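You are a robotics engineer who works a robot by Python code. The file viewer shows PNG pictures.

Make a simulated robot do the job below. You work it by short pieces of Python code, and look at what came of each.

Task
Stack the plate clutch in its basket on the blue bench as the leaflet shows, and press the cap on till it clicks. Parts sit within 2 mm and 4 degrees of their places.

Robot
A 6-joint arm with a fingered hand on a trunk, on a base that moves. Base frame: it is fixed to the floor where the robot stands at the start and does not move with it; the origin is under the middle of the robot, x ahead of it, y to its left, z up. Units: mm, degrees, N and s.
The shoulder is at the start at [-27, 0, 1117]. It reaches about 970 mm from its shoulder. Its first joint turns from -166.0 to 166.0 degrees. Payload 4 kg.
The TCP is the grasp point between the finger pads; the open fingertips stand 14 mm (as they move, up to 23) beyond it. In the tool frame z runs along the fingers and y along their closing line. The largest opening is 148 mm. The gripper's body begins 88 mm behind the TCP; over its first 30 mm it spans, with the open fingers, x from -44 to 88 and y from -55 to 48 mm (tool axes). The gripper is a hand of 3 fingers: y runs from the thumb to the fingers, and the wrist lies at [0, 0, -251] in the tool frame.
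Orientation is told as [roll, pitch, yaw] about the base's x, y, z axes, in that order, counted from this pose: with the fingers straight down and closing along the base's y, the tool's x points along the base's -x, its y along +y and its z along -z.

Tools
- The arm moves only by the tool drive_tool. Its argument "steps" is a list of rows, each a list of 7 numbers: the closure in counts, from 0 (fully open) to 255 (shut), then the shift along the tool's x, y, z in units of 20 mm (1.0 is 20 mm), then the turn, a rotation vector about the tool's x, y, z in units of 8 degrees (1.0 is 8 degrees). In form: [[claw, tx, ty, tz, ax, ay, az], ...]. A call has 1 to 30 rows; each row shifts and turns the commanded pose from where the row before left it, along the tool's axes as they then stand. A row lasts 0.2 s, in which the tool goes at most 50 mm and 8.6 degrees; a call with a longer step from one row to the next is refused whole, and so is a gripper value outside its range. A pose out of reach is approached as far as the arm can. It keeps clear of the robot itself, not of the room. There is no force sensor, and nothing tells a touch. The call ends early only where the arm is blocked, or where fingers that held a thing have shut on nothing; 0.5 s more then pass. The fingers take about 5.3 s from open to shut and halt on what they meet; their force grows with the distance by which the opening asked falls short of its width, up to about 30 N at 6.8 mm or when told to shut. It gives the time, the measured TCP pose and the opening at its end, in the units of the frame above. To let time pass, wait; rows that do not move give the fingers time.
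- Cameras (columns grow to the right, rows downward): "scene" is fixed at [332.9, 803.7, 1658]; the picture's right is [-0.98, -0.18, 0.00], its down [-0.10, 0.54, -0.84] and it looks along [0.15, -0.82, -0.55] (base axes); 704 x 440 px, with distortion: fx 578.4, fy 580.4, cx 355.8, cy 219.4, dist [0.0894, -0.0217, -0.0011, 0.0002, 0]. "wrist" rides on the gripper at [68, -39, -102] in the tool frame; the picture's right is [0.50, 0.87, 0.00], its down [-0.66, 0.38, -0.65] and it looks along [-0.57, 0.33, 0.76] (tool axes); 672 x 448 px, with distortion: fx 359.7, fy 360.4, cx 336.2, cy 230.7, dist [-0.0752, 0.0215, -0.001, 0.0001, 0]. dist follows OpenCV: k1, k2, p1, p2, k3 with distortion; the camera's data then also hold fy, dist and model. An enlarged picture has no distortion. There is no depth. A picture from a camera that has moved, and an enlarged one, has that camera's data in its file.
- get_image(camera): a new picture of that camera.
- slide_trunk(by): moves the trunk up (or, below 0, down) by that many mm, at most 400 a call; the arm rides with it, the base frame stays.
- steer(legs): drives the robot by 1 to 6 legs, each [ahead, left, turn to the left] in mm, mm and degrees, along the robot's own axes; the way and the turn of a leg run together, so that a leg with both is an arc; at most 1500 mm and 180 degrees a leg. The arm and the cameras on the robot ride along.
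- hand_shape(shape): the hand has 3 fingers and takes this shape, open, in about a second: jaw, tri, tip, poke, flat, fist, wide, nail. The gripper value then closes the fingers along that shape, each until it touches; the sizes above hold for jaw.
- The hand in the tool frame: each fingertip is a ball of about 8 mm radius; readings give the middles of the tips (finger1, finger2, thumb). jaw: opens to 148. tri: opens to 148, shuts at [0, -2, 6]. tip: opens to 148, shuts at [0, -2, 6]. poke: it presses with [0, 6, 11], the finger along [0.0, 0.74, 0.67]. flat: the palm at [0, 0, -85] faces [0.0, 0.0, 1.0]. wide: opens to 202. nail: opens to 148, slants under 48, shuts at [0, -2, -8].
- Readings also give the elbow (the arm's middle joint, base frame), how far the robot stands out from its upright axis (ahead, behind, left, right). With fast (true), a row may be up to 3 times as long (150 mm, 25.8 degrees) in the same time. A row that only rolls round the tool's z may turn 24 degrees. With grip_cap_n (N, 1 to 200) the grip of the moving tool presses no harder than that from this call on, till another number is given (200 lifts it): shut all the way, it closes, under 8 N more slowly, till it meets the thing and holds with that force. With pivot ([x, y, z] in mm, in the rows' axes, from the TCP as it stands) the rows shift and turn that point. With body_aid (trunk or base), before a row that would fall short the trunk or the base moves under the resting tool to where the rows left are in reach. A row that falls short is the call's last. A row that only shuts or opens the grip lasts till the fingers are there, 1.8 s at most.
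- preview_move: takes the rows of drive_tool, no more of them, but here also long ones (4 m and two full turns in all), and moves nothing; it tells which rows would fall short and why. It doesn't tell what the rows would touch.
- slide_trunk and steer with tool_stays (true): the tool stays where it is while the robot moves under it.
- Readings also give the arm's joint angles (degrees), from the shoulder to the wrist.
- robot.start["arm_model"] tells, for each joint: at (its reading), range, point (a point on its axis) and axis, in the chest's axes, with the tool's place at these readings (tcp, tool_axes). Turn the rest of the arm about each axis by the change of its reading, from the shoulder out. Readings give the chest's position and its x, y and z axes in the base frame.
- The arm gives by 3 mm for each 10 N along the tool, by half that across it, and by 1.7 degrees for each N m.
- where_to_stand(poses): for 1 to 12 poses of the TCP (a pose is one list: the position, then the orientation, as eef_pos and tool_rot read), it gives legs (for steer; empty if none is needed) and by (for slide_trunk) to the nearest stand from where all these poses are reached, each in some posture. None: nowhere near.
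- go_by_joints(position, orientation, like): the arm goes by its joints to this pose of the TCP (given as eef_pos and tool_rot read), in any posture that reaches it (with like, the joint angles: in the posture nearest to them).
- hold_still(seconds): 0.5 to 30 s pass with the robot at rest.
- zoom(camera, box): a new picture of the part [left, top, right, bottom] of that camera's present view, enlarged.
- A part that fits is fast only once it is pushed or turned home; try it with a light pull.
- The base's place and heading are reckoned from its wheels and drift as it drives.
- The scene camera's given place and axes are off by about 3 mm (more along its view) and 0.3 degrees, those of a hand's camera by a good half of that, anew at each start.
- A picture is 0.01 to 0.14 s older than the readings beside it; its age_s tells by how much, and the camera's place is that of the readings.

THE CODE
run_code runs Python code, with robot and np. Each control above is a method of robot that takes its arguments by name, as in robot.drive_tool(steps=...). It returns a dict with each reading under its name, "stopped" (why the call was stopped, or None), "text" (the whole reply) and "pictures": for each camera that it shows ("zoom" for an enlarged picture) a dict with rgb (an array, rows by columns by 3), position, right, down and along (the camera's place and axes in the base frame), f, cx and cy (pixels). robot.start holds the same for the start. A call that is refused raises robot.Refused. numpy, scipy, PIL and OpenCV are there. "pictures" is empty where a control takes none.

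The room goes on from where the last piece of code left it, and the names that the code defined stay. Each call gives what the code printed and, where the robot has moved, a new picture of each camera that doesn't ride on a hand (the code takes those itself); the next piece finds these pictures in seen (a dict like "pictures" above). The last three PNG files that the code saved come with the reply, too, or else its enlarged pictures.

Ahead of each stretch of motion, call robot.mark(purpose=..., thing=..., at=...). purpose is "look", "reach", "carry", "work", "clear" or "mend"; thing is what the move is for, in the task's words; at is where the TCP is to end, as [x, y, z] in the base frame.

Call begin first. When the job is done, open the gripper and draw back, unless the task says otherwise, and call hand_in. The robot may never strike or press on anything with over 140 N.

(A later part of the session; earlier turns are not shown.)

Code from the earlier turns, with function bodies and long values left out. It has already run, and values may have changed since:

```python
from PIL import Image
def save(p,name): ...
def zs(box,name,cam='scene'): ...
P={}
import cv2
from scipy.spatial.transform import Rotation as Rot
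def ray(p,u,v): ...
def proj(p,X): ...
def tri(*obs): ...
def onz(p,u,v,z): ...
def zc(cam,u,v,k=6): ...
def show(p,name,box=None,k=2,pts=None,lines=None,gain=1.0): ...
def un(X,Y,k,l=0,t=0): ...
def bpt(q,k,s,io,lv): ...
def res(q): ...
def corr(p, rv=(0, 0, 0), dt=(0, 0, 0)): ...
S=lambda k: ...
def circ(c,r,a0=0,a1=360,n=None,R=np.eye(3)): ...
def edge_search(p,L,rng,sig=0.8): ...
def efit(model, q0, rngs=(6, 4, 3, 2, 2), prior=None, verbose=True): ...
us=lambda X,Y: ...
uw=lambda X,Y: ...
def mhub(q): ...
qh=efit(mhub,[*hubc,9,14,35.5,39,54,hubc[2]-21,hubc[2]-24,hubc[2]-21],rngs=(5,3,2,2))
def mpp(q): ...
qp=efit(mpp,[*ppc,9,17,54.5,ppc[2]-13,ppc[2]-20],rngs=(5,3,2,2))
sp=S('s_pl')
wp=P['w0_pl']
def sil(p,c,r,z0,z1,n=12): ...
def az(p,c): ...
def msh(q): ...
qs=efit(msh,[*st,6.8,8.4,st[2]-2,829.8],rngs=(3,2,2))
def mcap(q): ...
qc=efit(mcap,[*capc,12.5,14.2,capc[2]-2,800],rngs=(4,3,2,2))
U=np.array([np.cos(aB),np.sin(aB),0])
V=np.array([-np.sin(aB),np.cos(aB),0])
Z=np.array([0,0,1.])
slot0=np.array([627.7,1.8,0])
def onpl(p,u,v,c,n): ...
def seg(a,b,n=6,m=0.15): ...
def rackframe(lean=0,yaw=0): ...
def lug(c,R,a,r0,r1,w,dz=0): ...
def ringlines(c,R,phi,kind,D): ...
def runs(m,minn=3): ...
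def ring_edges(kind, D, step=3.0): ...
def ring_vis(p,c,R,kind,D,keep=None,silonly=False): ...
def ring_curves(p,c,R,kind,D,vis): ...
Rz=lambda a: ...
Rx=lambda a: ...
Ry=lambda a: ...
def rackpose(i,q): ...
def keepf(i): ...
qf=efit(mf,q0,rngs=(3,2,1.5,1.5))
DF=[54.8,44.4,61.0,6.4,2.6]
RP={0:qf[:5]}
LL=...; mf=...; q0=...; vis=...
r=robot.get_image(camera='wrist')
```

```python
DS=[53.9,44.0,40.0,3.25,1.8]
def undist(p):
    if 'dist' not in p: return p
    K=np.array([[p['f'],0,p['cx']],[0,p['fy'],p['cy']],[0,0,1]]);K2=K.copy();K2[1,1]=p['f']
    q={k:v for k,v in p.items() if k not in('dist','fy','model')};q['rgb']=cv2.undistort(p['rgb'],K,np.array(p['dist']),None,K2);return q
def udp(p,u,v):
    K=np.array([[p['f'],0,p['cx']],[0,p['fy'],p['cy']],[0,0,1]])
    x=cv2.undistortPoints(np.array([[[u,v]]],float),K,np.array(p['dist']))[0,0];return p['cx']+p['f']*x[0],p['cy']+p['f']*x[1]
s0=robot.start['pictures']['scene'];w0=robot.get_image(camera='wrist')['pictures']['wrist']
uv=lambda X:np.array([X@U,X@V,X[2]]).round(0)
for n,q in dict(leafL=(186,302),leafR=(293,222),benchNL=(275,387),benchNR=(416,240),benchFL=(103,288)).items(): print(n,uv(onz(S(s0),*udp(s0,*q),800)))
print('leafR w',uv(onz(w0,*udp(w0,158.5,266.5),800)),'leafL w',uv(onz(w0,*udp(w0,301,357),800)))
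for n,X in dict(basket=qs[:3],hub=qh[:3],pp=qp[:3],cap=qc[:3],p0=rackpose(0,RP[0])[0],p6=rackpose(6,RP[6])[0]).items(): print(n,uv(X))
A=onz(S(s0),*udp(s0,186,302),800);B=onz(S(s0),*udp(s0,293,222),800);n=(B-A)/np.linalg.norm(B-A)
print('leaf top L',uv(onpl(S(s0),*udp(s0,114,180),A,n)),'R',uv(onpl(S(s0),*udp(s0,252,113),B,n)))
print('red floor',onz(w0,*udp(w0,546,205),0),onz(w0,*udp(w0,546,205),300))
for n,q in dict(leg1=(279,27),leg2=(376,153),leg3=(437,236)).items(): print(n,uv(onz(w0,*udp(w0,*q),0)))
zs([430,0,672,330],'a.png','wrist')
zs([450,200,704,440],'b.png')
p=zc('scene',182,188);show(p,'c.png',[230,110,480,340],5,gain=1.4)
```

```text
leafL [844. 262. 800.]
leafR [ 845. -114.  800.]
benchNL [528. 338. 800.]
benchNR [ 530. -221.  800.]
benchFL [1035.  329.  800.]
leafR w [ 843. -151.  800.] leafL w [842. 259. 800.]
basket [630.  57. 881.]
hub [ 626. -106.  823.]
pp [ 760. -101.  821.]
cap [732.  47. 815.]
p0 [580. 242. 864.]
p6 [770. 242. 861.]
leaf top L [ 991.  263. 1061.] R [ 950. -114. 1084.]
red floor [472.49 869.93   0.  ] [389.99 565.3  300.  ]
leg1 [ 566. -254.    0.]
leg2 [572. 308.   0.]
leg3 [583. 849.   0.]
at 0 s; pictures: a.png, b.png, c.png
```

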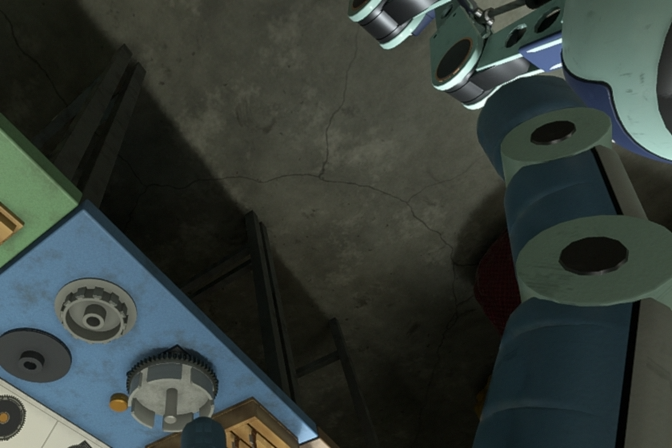

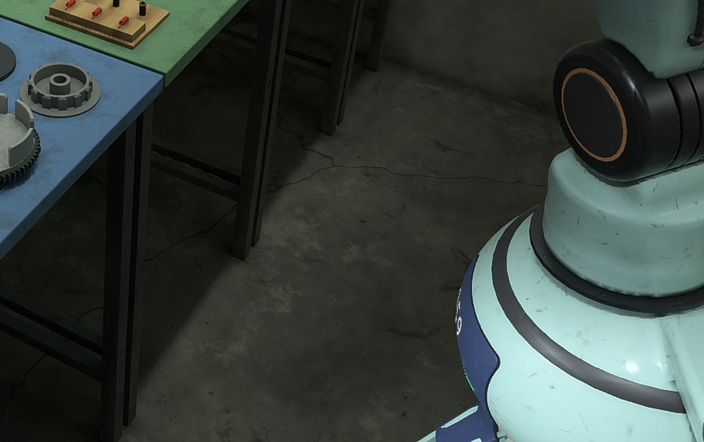

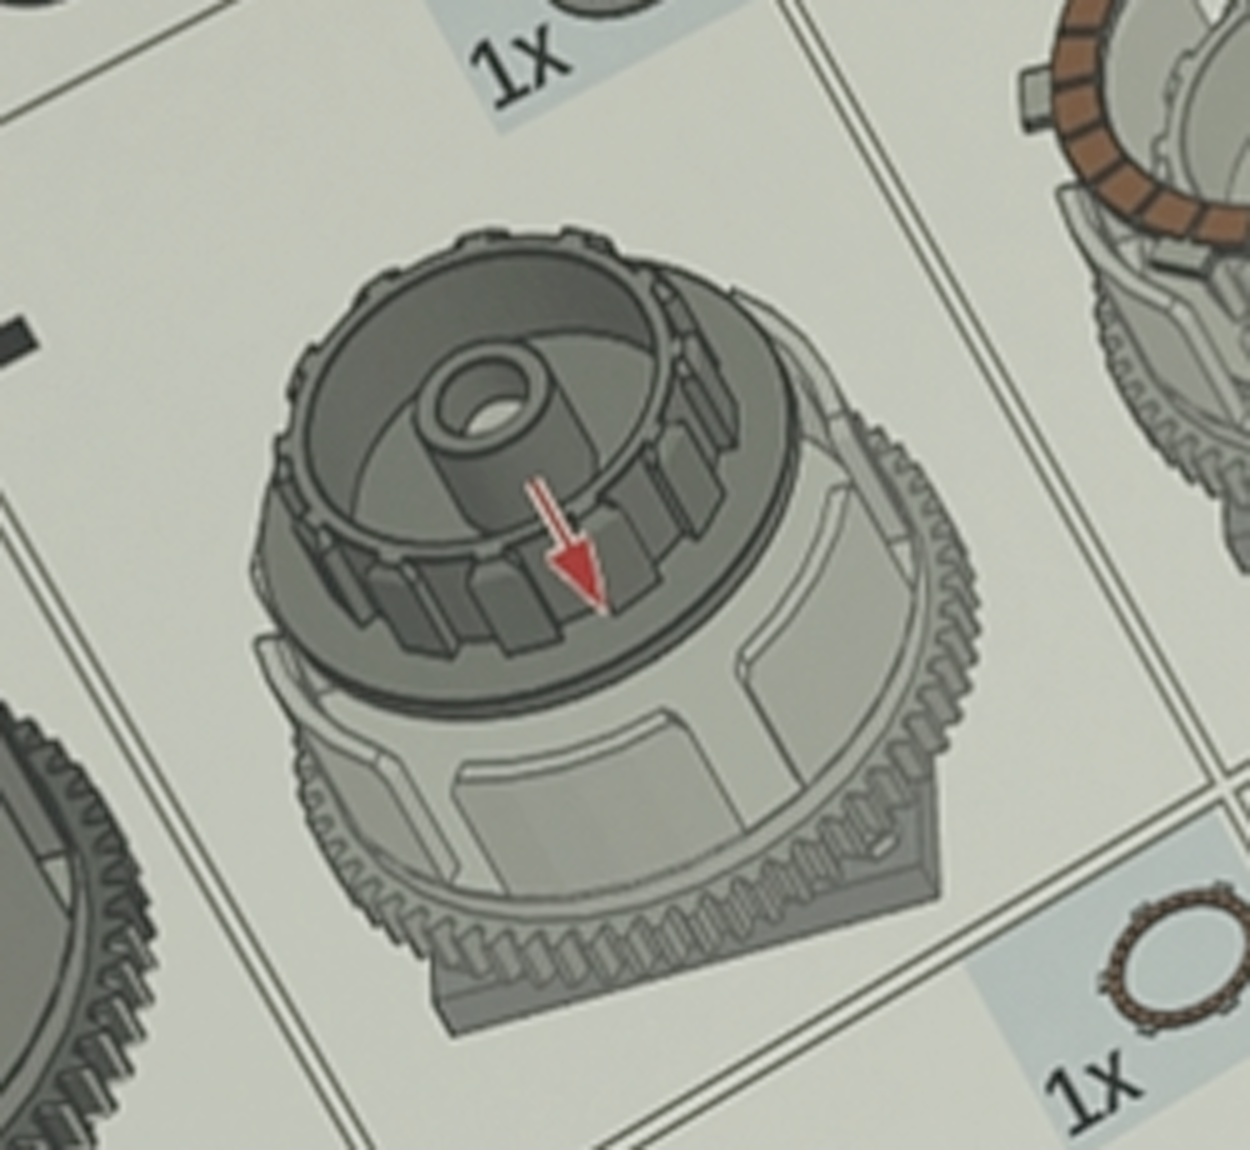

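```python
def rectify(p,o,ex,ey,w,h,res):
    xs=(np.arange(int(w/res))*res-w/2);ys=(h/2-np.arange(int(h/res))*res)
    X=o+xs[None,:,None]*ex+ys[:,None,None]*ey;q=proj(p,X).astype(np.float32)
    return cv2.remap(p['rgb'],q[...,0],q[...,1],cv2.INTER_CUBIC)
ey=np.sin(np.radians(30))*U+np.cos(np.radians(30))*Z;nn=np.cross(-V,ey);o0=843*U+800*Z
def leaf(u,v,size=90,res=0.08):
    p=S(zc('scene',u,v));o=onpl(p,352,220,o0,nn);return rectify(p,o,-V,ey,size,size,res)
Image.fromarray(leaf(182,188)).save('a.png')
Image.fromarray(np.vstack([np.hstack([leaf(*q,100,0.2) for q in row]) for row in([(208,173),(232,160),(254,149)],[(174,240),(201,222),(226,206)],[(249,192),(270,178),(196,280)])])).save('b.png')
Image.fromarray(np.hstack([leaf(230,245,100,.14),leaf(275,215,100,.14)])).save('c.png')
```

```text
at 0 s; pictures: a.png, b.png, c.png
```

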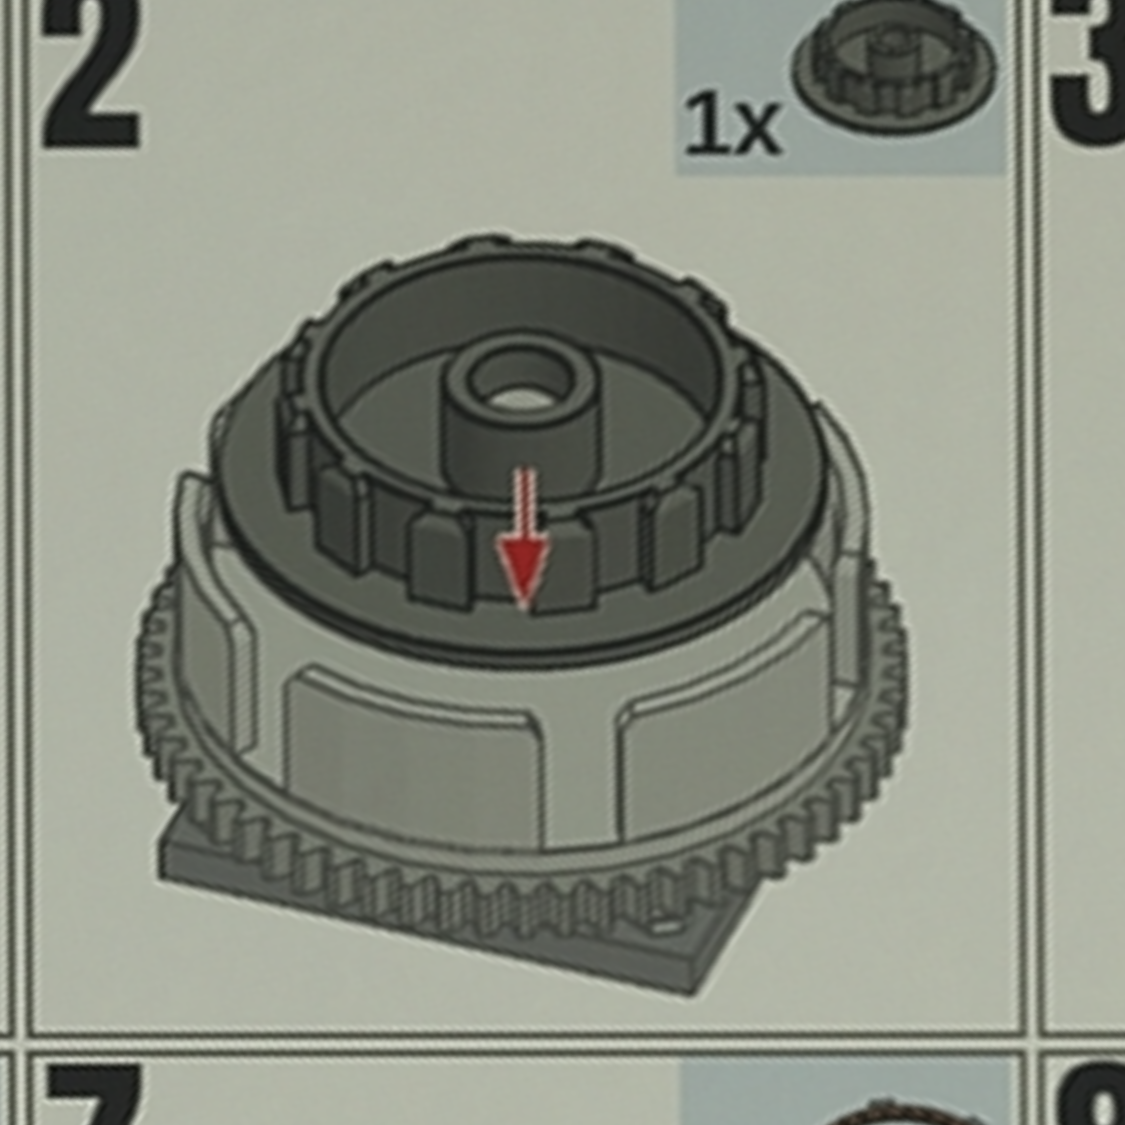

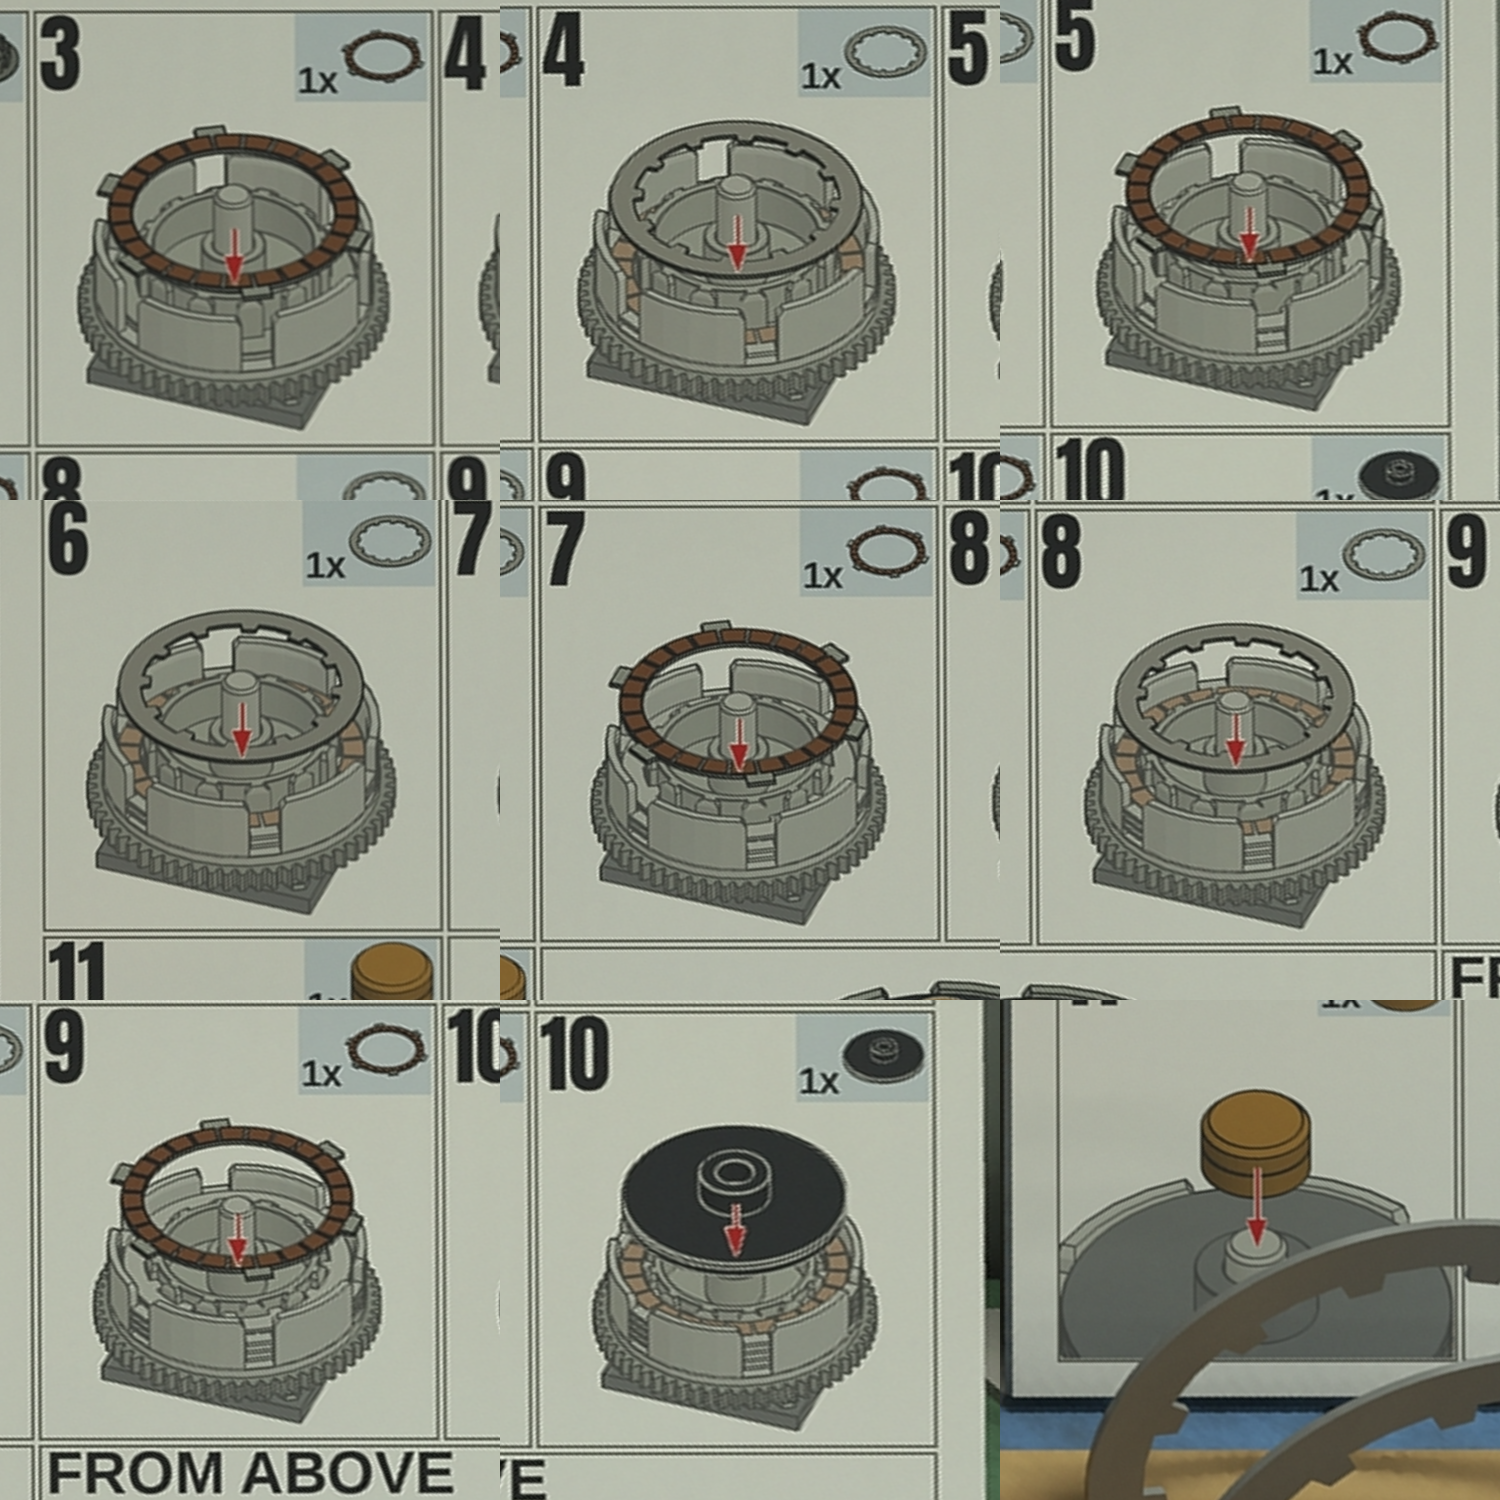

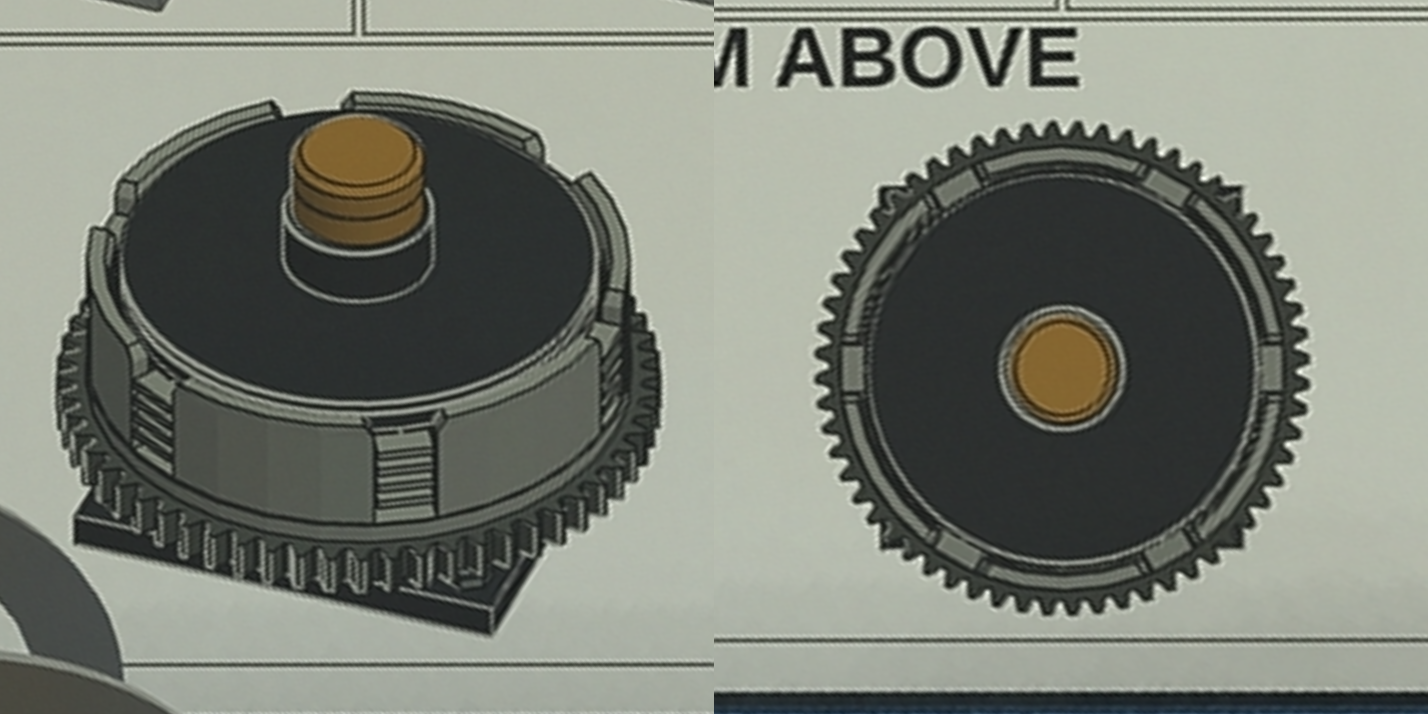

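```python
AM=robot.start['arm_model'];JI=[0,1,3,4,5,6]
AT=np.array(AM['at'])[JI];RG=np.array(AM['range'])[JI];PT=np.array(AM['point'])[JI];AX=np.array(AM['axis'])[JI];AX/=np.linalg.norm(AX,axis=1,keepdims=True)
def ortho(A): u,_,v=np.linalg.svd(A);return u@v
TA=ortho(np.array(AM['tool_axes']).T);TC=np.array(AM['tcp'])
R0=np.diag([-1.,1,-1])
def rpy2R(r): return Rot.from_euler('xyz',r,degrees=True).as_matrix()@R0
def R2rpy(R): return Rot.from_matrix(R@R0).as_euler('xyz',degrees=True)
def chest(r): return np.array(r['chest position'],float),ortho(np.array(r['chest axes']).T)
def rod(a,t):
    K=np.array([[0,-a[2],a[1]],[a[2],0,-a[0]],[-a[1],a[0],0]]);return np.eye(3)+np.sin(t)*K+(1-np.cos(t))*K@K
def fk(q,ch,jac=False):
    R=ch[1];t=ch[0];ps=[];ax=[]
    for i in range(6):
        ps.append(R@PT[i]+t);ax.append(R@AX[i])
        Ri=rod(AX[i],np.radians(q[i]-AT[i]));t=t+R@(PT[i]-Ri@PT[i]);R=R@Ri
    p=R@TC+t
    if jac:
        ax=np.array(ax);ps=np.array(ps);return p,R@TA,np.vstack([np.cross(ax,p-ps).T,200*ax.T]),ps
    return p,R@TA
def ik(p,R,ch,q0,it=60):
    q=np.array(q0,float)
    for _ in range(it):
        a,B,J,_p=fk(q,ch,True);e=np.r_[p-a,200*Rot.from_matrix(R@B.T).as_rotvec()]
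        if np.linalg.norm(e)<0.05: break
        d=np.degrees(np.linalg.solve(J.T@J+25*np.eye(6),J.T@e));q+=d*min(1,20/np.abs(d).max())
    return q,np.linalg.norm(e)
ch0=chest(robot.start);print(fk(AT,ch0))
def Rdown(yaw): return rpy2R([0,0,yaw])
def Rside(head,tilt):
    # fingers point along heading, nose down by tilt, thumb on top
    h=np.radians(head);t=np.radians(tilt);z=np.array([np.cos(h)*np.cos(t),np.sin(h)*np.cos(t),-np.sin(t)]);x=np.array([np.sin(h),-np.cos(h),0]);return np.stack([x,np.cross(z,x),z],1)
C=qs[:3].copy()
def poses(head):
    h=Rside(head,0)[:,2]
    return dict(hub=(qh[:3],Rdown(67.5)),pp=(qp[:3],Rdown(67.5)),top=(C+20*Z,Rdown(67.5)),p0=(slot0+919*Z,Rdown(67.5)),p6=(slot0+190*U+915*Z,Rdown(67.5)),p6up=(slot0+190*U+1035*Z,Rdown(67.5)),place=(C-53*h,Rside(head,15)))
for bu,bv in((0,0),(120,0),(170,0),(200,0),(170,100),(200,-100)):
    ch=(ch0[0]+bu*U+bv*V,ch0[1]);print('base',bu,bv)
    for n,(p,R) in poses(37.5).items():
        q,e=ik(p,R,ch,[20,20,90,0,60,-90]);print('  ',n,q.round(0),round(e,1))
    for head in(-22.5,7.5):
        q,e=ik(*poses(head)['place'],ch,[20,20,120,0,-60,-90]);print('  head',head,q.round(0),round(e,1))
```

```text
(array([ 191.31, -377.2 , 1163.59]), array([[-1.,  0.,  0.],
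       [ 0.,  1., -0.],
       [-0., -0., -1.]]))
base 0 0
   hub [  31.   58.   61.    5.   55. -191.] 0.0
   pp [  29.   87.   -2.    4.   87. -186.] 63.7
   top [  17.   50.   61.    3.   61. -175.] 0.0
   p0 [  -0.   48.   62.   -0.   62. -157.] 0.0
   p6 [   5.   72.   14.    1.   83. -162.] 103.6
   p6up [   5.   65.   11.    1.   91. -162.] 111.8
   place [  41.   59.   89.  -84.  -76. -153.] 0.0
  head -22.5 [  11.   49.  124.   11.  -76. -178.] 0.0
  head 7.5 [  32.   51.  117.  -41.  -74. -173.] 0.0
base 120 0
   hub [  33.   42.   95.    7.   36. -196.] 0.0
   pp [  30.   60.   56.    5.   57. -190.] 0.0
   top [  15.   33.   96.    3.   44. -175.] 0.0
   p0 [  -5.   32.   94.   -1.   47. -152.] 0.0
   p6 [   2.   68.   22.    0.   83. -159.] 0.0
   p6up [   2.   57.   25.    0.   90. -159.] 15.8
   place [  46.   53.  113.  -85.  -80. -170.] 0.0
  head -22.5 [   6.   50.  143.   16.  -95. -173.] 0.0
  head 7.5 [  36.   50.  137.  -43.  -88. -186.] 0.0
base 170 0
   hub [  34.   38.  107.    9.   29. -199.] 0.0
   pp [  31.   52.   74.    6.   48. -192.] 0.0
   top [  15.   27.  107.    3.   38. -175.] 0.0
   p0 [  -8.   27.  104.   -2.   42. -148.] 0.0
   p6 [   0.   52.   55.    0.   66. -158.] 0.0
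   p6up [   0.   46.   45.    0.   81. -158.] 0.0
   place [  49.   52.  121.  -87.  -81. -178.] 0.0
  head -22.5 [   2.   54.  149.   20. -104. -169.] 0.0
  head 7.5 [  38.   52.  144.  -45.  -94. -193.] 0.0
base 200 0
   hub [  34.   35.  113.   10.   26. -201.] 0.0
   pp [  31.   48.   82.    6.   43. -193.] 0.0
   top [  14.   24.  113.    3.   35. -174.] 0.0
   p0 [ -10.   24.  109.   -2.   39. -146.] 0.0
   p6 [  -1.   46.   65.   -0.   60. -157.] 0.0
   p6up [  -1.   40.   58.   -0.   75. -157.] 0.0
   place [  51.   51.  125.  -88.  -81. -182.] 0.0
  head -22.5 [  -1.   57.  153.   24. -110. -165.] 0.0
  head 7.5 [  40.   55.  148.  -48.  -98. -197.] 0.0
base 170 100
   hub [  44.   41.  100.   10.   33. -210.] 0.0
   pp [  40.   56.   66.    7.   52. -201.] 0.0
   top [  27.   28.  108.    6.   38. -189.] 0.0
   p0 [   3.   22.  113.    1.   37. -161.] 0.0
   p6 [   9.   46.   66.    1.   60. -167.] 0.0
   p6up [   9.   39.   59.    1.   74. -167.] 0.0
   place [  60.   55.  110.  -99.  -83. -170.] 0.0
  head -22.5 [  29.   56.  151.   -7. -109. -180.] 0.0
  head 7.5 [  57.   52.  137.  -63.  -87. -189.] 0.0
base 200 -100
   hub [  22.   34.  115.    7.   24. -186.] 0.0
   pp [  21.   47.   84.    4.   42. -182.] 0.0
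   top [   2.   27.  108.    1.   37. -160.] 0.0
   p0 [ -19.   31.   96.   -4.   45. -136.] 0.0
   p6 [  -8.   56.   46.   -1.   70. -149.] 0.0
   p6up [  -9.   52.   34.   -1.   86. -149.] 0.0
   place [  36.   50.  132.  -72.  -82. -187.] 0.0
  head -22.5 [ -22.   52.  145.   44.  -95. -165.] 0.0
  head 7.5 [  15.   54.  150.  -23. -105. -190.] 0.0
at 0 s; pictures: none, as the robot has not moved
```

```python
for q in((470,25),(537,72)): print('wheel',onz(w0,*udp(w0,*q),40))
def chest_at(x,y,h):
    b=robot.start['robot x, y, heading'];R=Rz(h-b[2]);return R@(ch0[0]-[b[0],b[1],0])+[x,y,0],R@ch0[1]
from scipy.spatial.transform import Slerp
for bu,bv in((165,35),(180,35),(180,80)):
    X=bu*U+bv*V;ch=chest_at(X[0],X[1],-22.5);print(bu,bv)
    for src in(0,190):
        pa=slot0+src*U+1000*Z;pb,Rb=poses(37.5)['place'];sl=Slerp([0,1],Rot.from_matrix([Rdown(67.5),Rb]));q=[-20,30,90,0,50,-150]
        for t in np.linspace(0,1,6):
            q,e=ik(pa+(pb-pa)*t,sl(t).as_matrix(),ch,q);print('   ',q.round(0),round(e,1))
    for n,X in(('hub',qh[:3]),('pp',qp[:3]),('top',C)): print(n,ik(X,Rdown(0),ch,[0,30,90,0,50,-100])[0].round(0))
```

```text
wheel [114.31  53.94  40.  ]
wheel [102.49 346.14  40.  ]
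165 35
    [ -26.   19.  102.   -5.   52. -151.] 0.0
    [ -18.   12.  120.    5.   26. -176.] 0.0
    [  -6.   12.  132.   85.   17. -276.] 0.0
    [  10.   21.  136.  109.   41. -326.] 0.0
    [  23.   36.  130.  100.   63. -344.] 0.0
    [  32.   51.  115.   87.   80. -353.] 0.0
    [ -19.   47.   50.   -3.   75. -160.] 0.0
    [ -13.   30.   88.    6.   40. -181.] 0.0
    [  -4.   24.  110.   55.   21. -246.] 0.0
    [   8.   27.  122.  101.   38. -313.] 0.0
    [  21.   37.  123.  100.   61. -338.] 0.0
    [  32.   51.  115.   87.   80. -353.] 0.0
hub [  16.   39.  102.    4.   32. -131.]
pp [  12.   54.   67.    2.   51. -126.]
top [  -3.   30.  105.   -1.   37. -109.]
180 35
    [ -27.   17.  105.   -5.   51. -150.] 0.0
    [ -19.   11.  122.    4.   24. -175.] 0.0
    [  -6.   11.  135.   89.   16. -280.] 0.0
    [  10.   20.  139.  111.   41. -328.] 0.0
    [  24.   35.  132.  100.   63. -346.] 0.0
    [  33.   51.  117.   87.   80. -355.] 0.0
    [ -19.   44.   57.   -3.   72. -160.] 0.0
    [ -14.   28.   91.    6.   38. -181.] 0.0
    [  -4.   22.  113.   59.   20. -250.] 0.0
    [   9.   25.  125.  103.   38. -316.] 0.0
    [  22.   37.  126.  100.   62. -341.] 0.0
    [  33.   51.  117.   87.   80. -355.] 0.0
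hub [  16.   37.  105.    4.   30. -132.]
pp [  12.   52.   72.    2.   48. -126.]
top [  -3.   29.  108.   -1.   35. -109.]
180 80
    [ -22.   15.  109.   -4.   49. -156.] 0.0
    [ -12.    9.  125.   10.   25. -187.] 0.0
    [   2.   11.  135.   84.   21. -282.] 0.0
    [  18.   21.  137.  102.   44. -326.] 0.0
    [  31.   37.  128.   93.   64. -343.] 0.0
    [  38.   52.  112.   81.   81. -351.] 0.0
    [ -15.   41.   62.   -2.   70. -164.] 0.0
    [  -9.   27.   93.    9.   38. -188.] 0.0
    [   1.   22.  113.   60.   24. -255.] 0.0
    [  15.   26.  123.   96.   41. -314.] 0.0
    [  28.   38.  122.   93.   63. -338.] 0.0
    [  38.   52.  112.   81.   81. -351.] 0.0
hub [  21.   39.  102.    5.   32. -138.]
pp [  16.   54.   68.    3.   50. -130.]
top [   2.   29.  108.    1.   35. -115.]
at 0 s; pictures: none, as the robot has not moved
```

```python
for bu,bv in((175,35),):
  X=bu*U+bv*V;ch=chest_at(X[0],X[1],-22.5);print(bu,bv)
  for head in(37.5,67.5,97.5):
    print('head',head)
    for src in(0,190):
        pa=slot0+src*U+1000*Z;pb,Rb=poses(head)['place'];pb=pb+40*Z;sl=Slerp([0,1],Rot.from_matrix([Rdown(-112.5),Rb]));q=[-20,30,90,0,50,30]
        for t in np.linspace(0,1,6):
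            q,e=ik(pa+(pb-pa)*t,sl(t).as_matrix(),ch,q);print('   ',q.round(0),round(e,1))
print(robot.where_to_stand(poses=[[*map(float,slot0+190*U+1035*Z),0,0,-112.5],[*map(float,poses(37.5)['place'][0]),*map(float,R2rpy(Rside(37.5,15)))],[*map(float,qp[:3]),0,0,-30]])['text'])
```

```text
175 35
head 37.5
    [-27.  18. 104.  -5.  51.  30.] 0.0
    [-12.  19. 107.  21.  51.  18.] 0.0
    [  3.  23. 110.  43.  56.   8.] 0.0
    [ 15.  29. 113.  60.  64.   4.] 0.0
    [ 26.  37. 116.  73.  72.   5.] 0.0
    [ 33.  45. 119.  86.  80.   9.] 0.0
    [-19.  45.  55.  -3.  73.  20.] 0.0
    [-9. 39. 69. 17. 68. 22.] 0.0
    [ 2. 36. 84. 38. 65. 18.] 0.0
    [13. 36. 97. 57. 67. 13.] 0.0
    [ 24.  40. 109.  73.  73.  10.] 0.0
    [ 33.  45. 119.  86.  80.   9.] 0.0
head 67.5
    [-27.  18. 104.  -5.  51.  30.] 0.0
    [-13.  22. 102.  16.  57.  18.] 0.0
    [ 0. 28. 99. 31. 66. 13.] 0.0
    [11. 37. 95. 42. 76. 13.] 0.0
    [21. 46. 91. 51. 86. 18.] 0.0
    [28. 54. 88. 60. 93. 25.] 0.0
    [-19.  45.  55.  -3.  73.  20.] 0.0
    [-10.  44.  61.  14.  76.  21.] 0.0
    [ 0. 44. 68. 28. 79. 21.] 0.0
    [10. 46. 75. 41. 84. 21.] 0.0
    [19. 50. 81. 52. 88. 22.] 0.0
    [28. 54. 88. 60. 93. 25.] 0.0
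head 97.5
    [-27.  18. 104.  -5.  51.  30.] 0.0
    [-14.  24.  97.  11.  62.  18.] 0.0
    [-3. 33. 88. 21. 75. 14.] 0.0
    [ 6. 44. 77. 29. 89. 16.] 0.0
    [ 13.  57.  64.  36. 104.  22.] 0.0
    [ 20.  70.  48.  46. 117.  35.] 0.0
    [-19.  45.  55.  -3.  73.  20.] 0.0
    [-11.  48.  52.  10.  83.  19.] 0.0
    [-3. 52. 50. 20. 93. 21.] 0.0
    [  5.  58.  49.  30. 102.  24.] 0.0
    [ 13.  64.  48.  38. 110.  28.] 0.0
    [ 20.  70.  48.  46. 117.  35.] 0.0
legs: [[300.0, 0.0, 0.0]]
by: 0.0
at 0 s; pictures: scene
```

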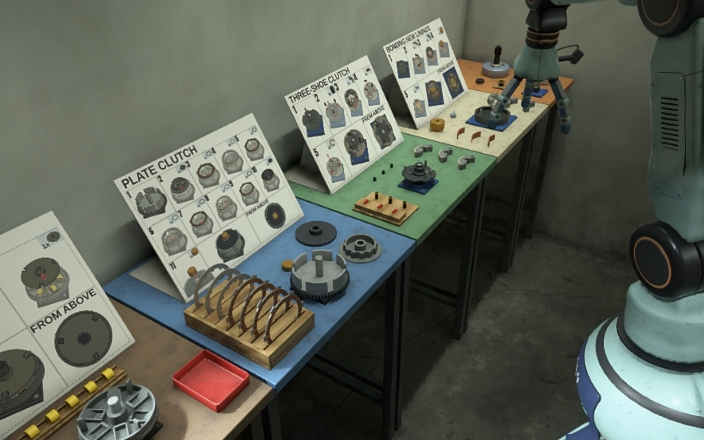

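```python
robot.mark(purpose='reach',thing='hub',at=[209,-453,1163])
r=robot.steer(legs=[[180,0,-22.4]]);print(r['text']);last=r
w1=robot.get_image(camera='wrist')['pictures']['wrist'];show(w1,'a.png',gain=1.2)
```

```text
time_s: 1.9
eef_pos: [210.2, -455.7, 1162.6]
tool_rot: [0.1, 0.0, -22.6]
opening: 148.0
shape: jaw
fingertips: [[71.3, 41.2, 5.3], [-70.0, 41.4, 5.6], [0.7, -82.7, 6.3]]
joint angles: [65.1, 4.9, 0.0, 98.8, 7.7, 73.0, -157.2]
elbow: [200.6, -113.9, 1478.2]
trunk travel left (down, up): [-267.0, 50.0]
robot x, y, heading: [178.8, -34.7, -22.6]
stands out: [275.0, 283.0, 360.0, 467.0]
chest position: [125.6, -13.6, 1120.3]
chest axes: [[0.9138, -0.3811, -0.1407], [0.3849, 0.9229, 0.0], [0.1299, -0.0541, 0.99]]
at 2 s; pictures: scene, a.png
```

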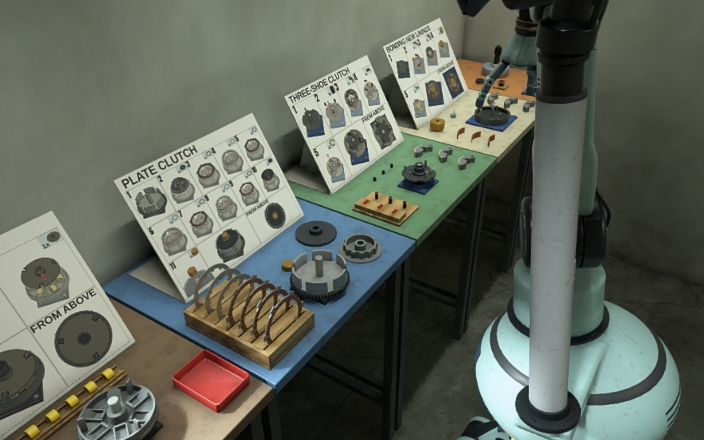

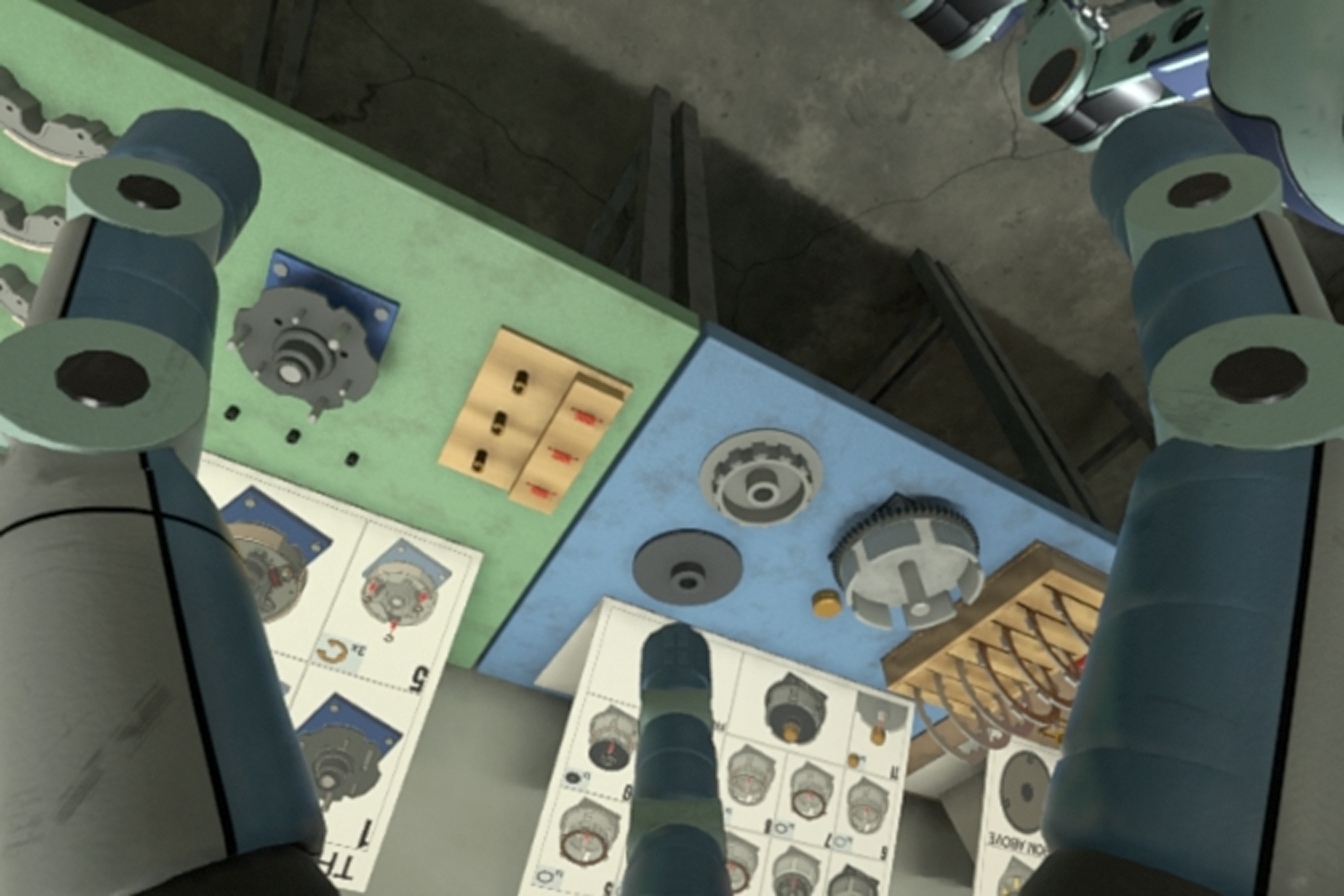

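```python
def pose(r): return np.array(r['eef_pos'],float),rpy2R(r['tool_rot'])
def projd(p,X):
    K=np.array([[p['f'],0,p['cx']],[0,p['fy'],p['cy']],[0,0,1]]);A=np.stack([p['right'],p['down'],p['along']],1)
    Y=(np.atleast_2d(X)-p['position'])@A;return cv2.projectPoints(Y,np.zeros(3),np.zeros(3),K,np.array(p['dist']))[0][:,0]
def look(cam,X,rad):
    p=robot.get_image(camera=cam)['pictures'][cam];u,v=projd(p,X)[0];d=(np.asarray(X)-p['position'])@p['along']
    k=float(np.clip(p['rgb'].shape[0]/(2*rad*p['f']/d),1.05,6));q=zc(cam,float(u),float(v),k);q['pose']=pose(last);q['cam']=cam;q['tips']=np.array(last['fingertips']);return q
P['w1_basket']=look('wrist',C-35*Z,90);P['w1_hub']=look('wrist',qh[:3],80);P['w1_pp']=look('wrist',qp[:3],80);P['w1_pl']=look('wrist',slot0+110*U+865*Z,100)
cnt=lambda mm:float(np.clip(255*(1-mm/148),0,255))
CMD=dict(p=pose(last)[0],R=pose(last)[1],claw=0.0)
def plan(wps,vmax=220,wmax=38,acc=450,blend=25,vend=None):
    # wps: (position, rotation[, speed cap on the way there]); returns poses at 0.2 s along a rounded path
    ps=[CMD['p']]+[np.asarray(w[0],float) for w in wps];Rs=[CMD['R']]+[w[1] for w in wps];k=vmax/wmax
    d=[max(np.linalg.norm(ps[i+1]-ps[i]),k*np.degrees(Rot.from_matrix(Rs[i].T@Rs[i+1]).magnitude()),1e-3) for i in range(len(wps))]
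    sk=np.r_[0,np.cumsum(d)];n=max(40,int(sk[-1]/0.5));s=np.linspace(0,sk[-1],n);ds=s[1]
    Q=Slerp(sk,Rot.from_matrix(Rs))(np.clip(s,0,sk[-1])).as_quat()
    for i in range(1,n):
        if Q[i]@Q[i-1]<0:Q[i]*=-1
    X=np.c_[np.stack([np.interp(s,sk,np.array(ps)[:,j]) for j in range(3)],1),Q]
    m=min(int(blend/ds),n-2)
    if m>0 and len(wps)>1:
        Xp=np.vstack([2*X[0]-X[m:0:-1],X,2*X[-1]-X[-2:-m-2:-1]]);X=np.stack([np.convolve(Xp[:,j],np.ones(2*m+1)/(2*m+1),'valid') for j in range(7)],1)
    cap=np.array([w[2] if len(w)>2 else vmax for w in wps],float);v=cap[np.clip(np.searchsorted(sk,s)-1,0,len(wps)-1)].copy();v[0]=v[-1]=min(3,v.min())
    for i in range(1,n): v[i]=min(v[i],np.sqrt(v[i-1]**2+2*acc*ds))
    for i in range(n-2,-1,-1): v[i]=min(v[i],np.sqrt(v[i+1]**2+2*acc*ds))
    t=np.r_[0,np.cumsum(2*ds/(v[1:]+v[:-1]))];N=max(1,int(np.ceil(t[-1]/0.2-0.1)));tt=np.linspace(0,t[-1],N+1)[1:]
    Y=np.stack([np.interp(tt,t,X[:,j]) for j in range(7)],1)
    return [(y[:3],Rot.from_quat(y[3:]).as_matrix()) for y in Y]
def torows(path,claw):
    p,R=CMD['p'],CMD['R'];rows=[]
    for i,(a,B) in enumerate(path):
        c=claw(i,a) if callable(claw) else claw
        rows.append([float(c),*map(float,R.T@(a-p)/20),*map(float,np.degrees(Rot.from_matrix(R.T@B).as_rotvec())/8)]);p,R=a,B
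    return rows
def run(path,claw=None,preview=False,**kw):
    global last
    if claw is None: claw=CMD['claw']
    rows=torows(path,claw)
    if preview: print(len(rows),robot.preview_move(steps=rows[:30])['text']);return
    for i in range(0,len(rows),30):
        last=robot.drive_tool(steps=rows[i:i+30],**kw)
        if last['stopped']: break
    p,R=pose(last)
    if last['stopped']: print('STOPPED',last['text']);CMD.update(p=p,R=R,claw=rows[-1][0]);raise RuntimeError('stopped')
    CMD.update(p=path[-1][0],R=path[-1][1],claw=rows[-1][0])
    print('rows',len(rows),'t',last['time_s'],'pos',p,'err',p-CMD['p'],'rot err',np.degrees(Rot.from_matrix(R@CMD['R'].T).as_rotvec()),'open',last['opening'],last['fingertips'])
    return last
def grip(claw,n=1,**kw): return run([(CMD['p'],CMD['R'])]*n,claw,**kw)
def mark(purpose,thing,at): robot.mark(purpose=purpose,thing=thing,at=[round(float(x),1) for x in at])
T=qh[:3]+60*Z
path=plan([(T+50*Z,Rdown(-45)),(T,Rdown(-45))],blend=45)
mark('reach','hub',qh[:3]);r=run(path,cnt(100));print(r['text'])
w=robot.get_image(camera='wrist')['pictures']['wrist'];show(w,'a.png',gain=1.2)
P['s2_hand']=look('scene',T+30*Z,110);show(P['s2_hand'],'b.png',gain=1.3)
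```

```text
rows 13 t 4.9 pos [ 537.1 -339.6  883.3] err [-0.73 -1.92  0.17] rot err [0.07 0.21 0.  ] open 99.2 [[49.8, 29.3, 5.5], [-50.1, 29.0, 6.5], [0.5, -57.8, 6.3]]
time_s: 4.9
eef_pos: [537.1, -339.6, 883.3]
tool_rot: [-0.1, 0.2, -45.0]
opening: 99.2
shape: jaw
fingertips: [[49.8, 29.3, 5.5], [-50.1, 29.0, 6.5], [0.5, -57.8, 6.3]]
joint angles: [16.8, 30.1, 0.0, 105.5, 3.7, 36.8, -87.2]
elbow: [359.3, -184.2, 1388.3]
joints allow a turn about the tool's z of: [260.0, -80.0]
trunk travel left (down, up): [-267.0, 50.0]
robot x, y, heading: [179.2, -34.8, -22.7]
stands out: [530.0, 283.0, 360.0, 260.0]
chest position: [125.6, -13.5, 1120.2]
chest axes: [[0.9137, -0.3815, -0.1404], [0.3853, 0.9228, 0.0], [0.1296, -0.054, 0.9901]]
at 5 s; pictures: scene, a.png, b.png
```

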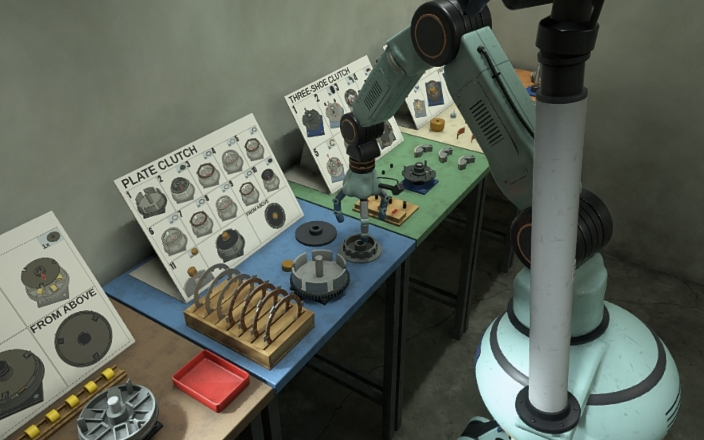

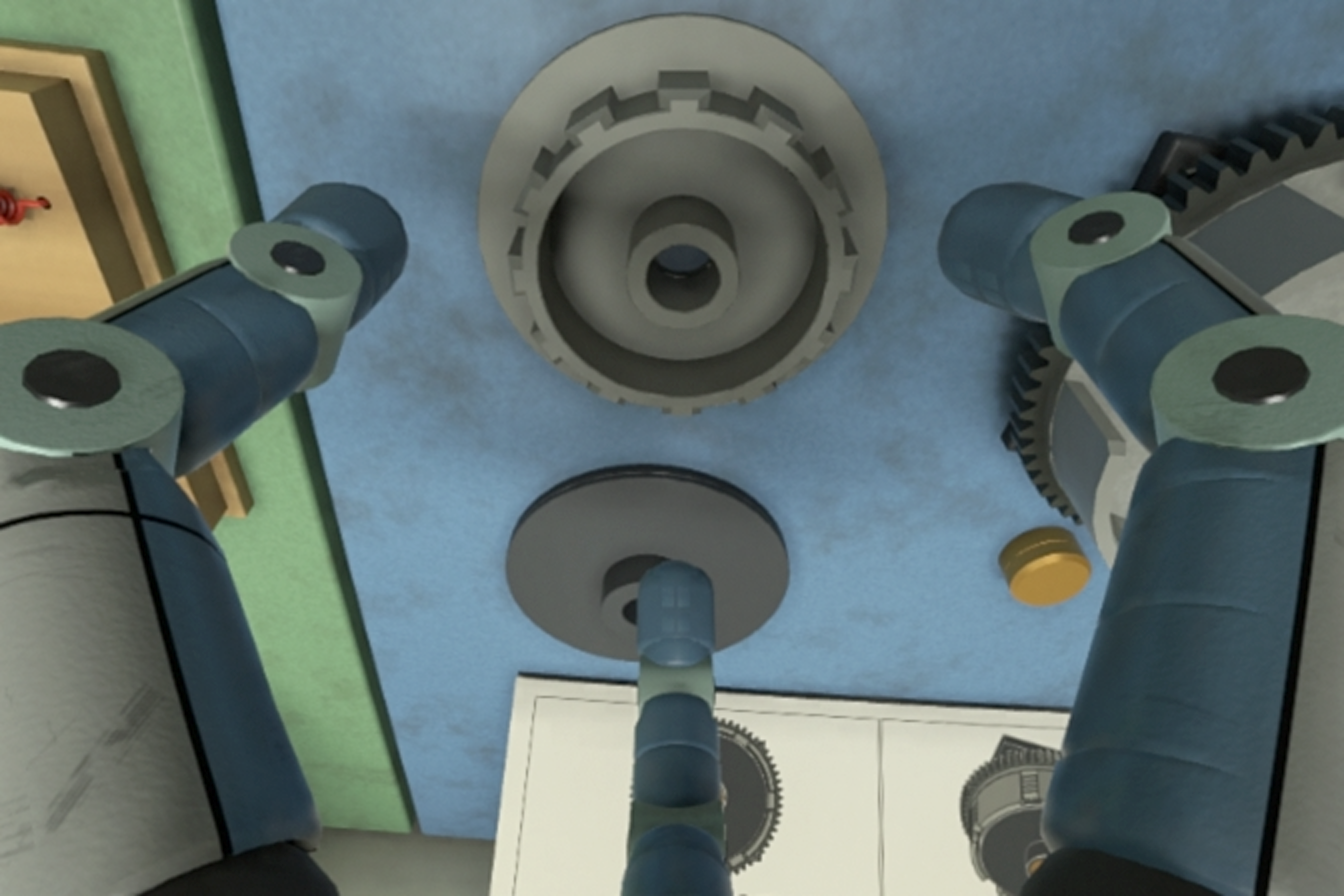

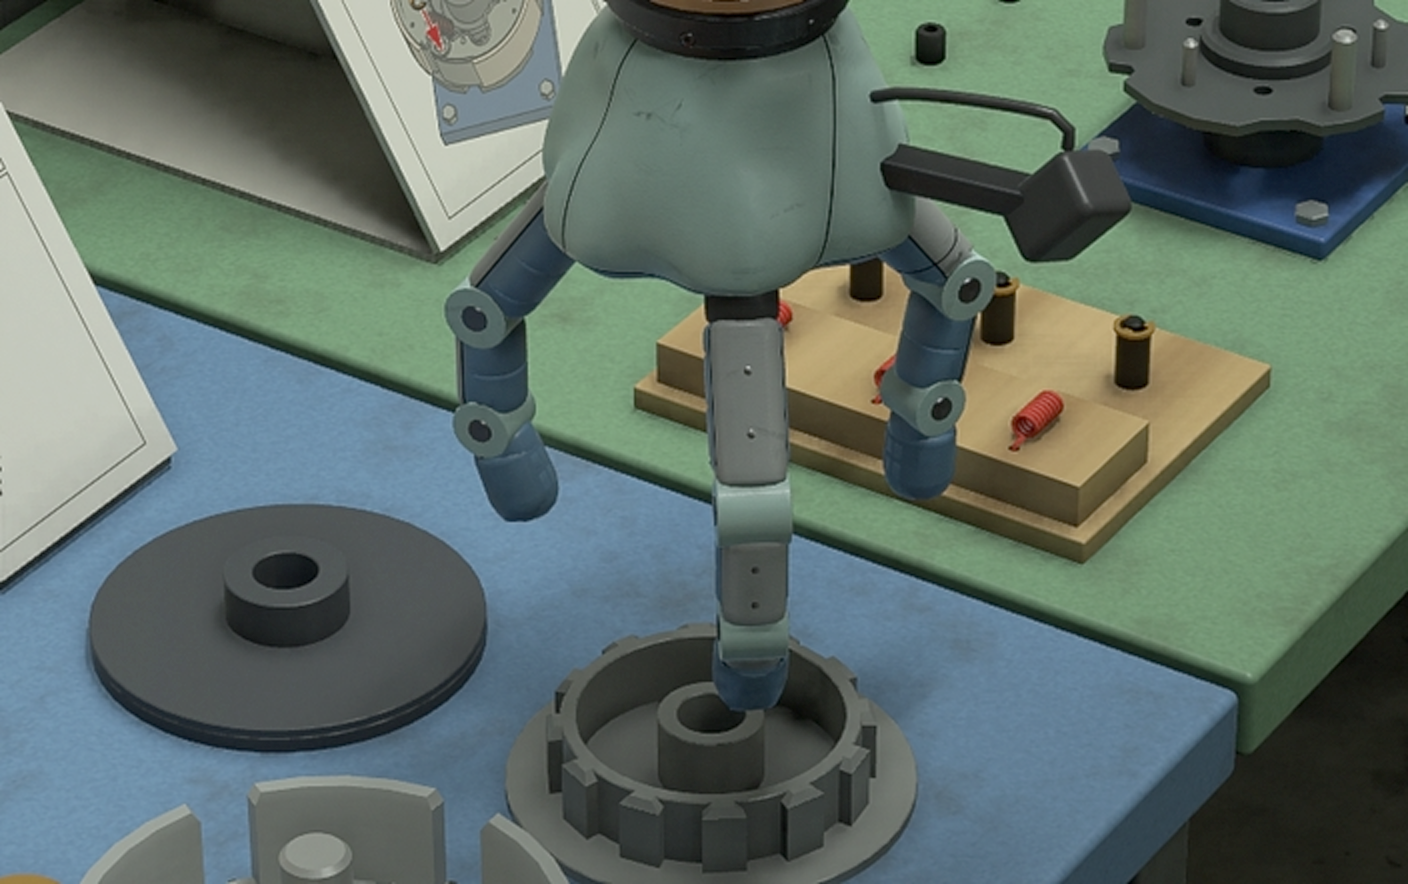

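```python
w2=w;w2['pose']=pose(last);w0['pose']=pose(robot.start)
def intool(p):
    t,R=p['pose'];q=dict(p);q['position']=R.T@(p['position']-t)
    for k in('right','down','along'):q[k]=R.T@p[k]
    return q
for nm,p,obs in(('open',w0,[(270,(149,191),(103,378)),(30,(1199,189),(1259,375))]),('100',w2,[(270,(297,258),(71,378)),(30,(1095,227),(1261,375))])):
    q=intool(p);print(q['position'],q['along'])
    for a,*js in obs:
        e=np.array([np.cos(np.radians(a)),np.sin(np.radians(a)),0]);n=np.cross(Z,e);n*=np.sign(n@q['position'])
        print(nm,a,[ (lambda X:(round(X@e,1),round(X[2],1)))(onpl(q,*udp(q,*uw(*j)),o*n,n)) for j,o in zip(js,(9,10))])
P['w2_hub']=look('wrist',qh[:3]-10*Z,62);P['w2_pp']=look('wrist',qp[:3]-10*Z,60);P['w2_cap']=look('wrist',qc[:3]-8*Z,40)
HD=dict(rb=8.95,rB=13.95,ri=35.05,ro=39.0,rf=53.75,hf=19.6,hb=23.0,hi=18.9)
def hubcurves(p,c,R=np.eye(3),phi=None):
    cam=R.T@(p['position']-c);a=np.degrees(np.arctan2(cam[1],cam[0]));H=HD;o=np.zeros(3);D=np.hypot(*cam[:2])
    v=lambda r:min(80,np.degrees(np.arccos(min(1,r/D)))-5)
    L=[circ(o,H['rb']),circ(o,H['rB'],a-v(14),a+v(14)),circ(o,H['ri'],a+100,a+260),circ(-H['hf']*Z,H['rf'],a-85,a+85),circ(-H['hi']*Z,H['ri'],a+120,a+240)]
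    if phi is not None:
        for k in range(12):
            b=phi+30*k;d=(b-a+180)%360-180
            if abs((d+15+180)%360-180)<v(39): L.append(circ(o,H['ro'],b+9,b+21,5))
            if abs(d)<v(42.3):
                q=lug(o,np.eye(3),b,39,42.3,5.55)
                L+=[seg(q[1]-19*Z,q[1]-3*Z,6),seg(q[2]-19*Z,q[2]-3*Z,6)]
    return [(p,l@R.T+c) for l in L]
p=P['w2_hub'];show(p,'a.png',lines=[L for _,L in hubcurves(p,qh[:3],phi=15)])
p=P['w1_hub'];show(p,'b.png',lines=[L for _,L in hubcurves(p,qh[:3],phi=15)])
```

```text
[  67.2  -38.4 -101.8] [-0.57  0.33  0.76]
open 270 [(np.float64(79.0), np.float64(-16.5)), (np.float64(66.1), np.float64(-48.8))]
open 30 [(np.float64(79.5), np.float64(-16.7)), (np.float64(67.5), np.float64(-49.4))]
[  67.39  -39.35 -100.9 ] [-0.57  0.33  0.76]
100 270 [(np.float64(61.8), np.float64(-15.5)), (np.float64(69.1), np.float64(-49.3))]
100 30 [(np.float64(67.8), np.float64(-12.5)), (np.float64(67.7), np.float64(-47.7))]
at 5 s; pictures: a.png, b.png
```

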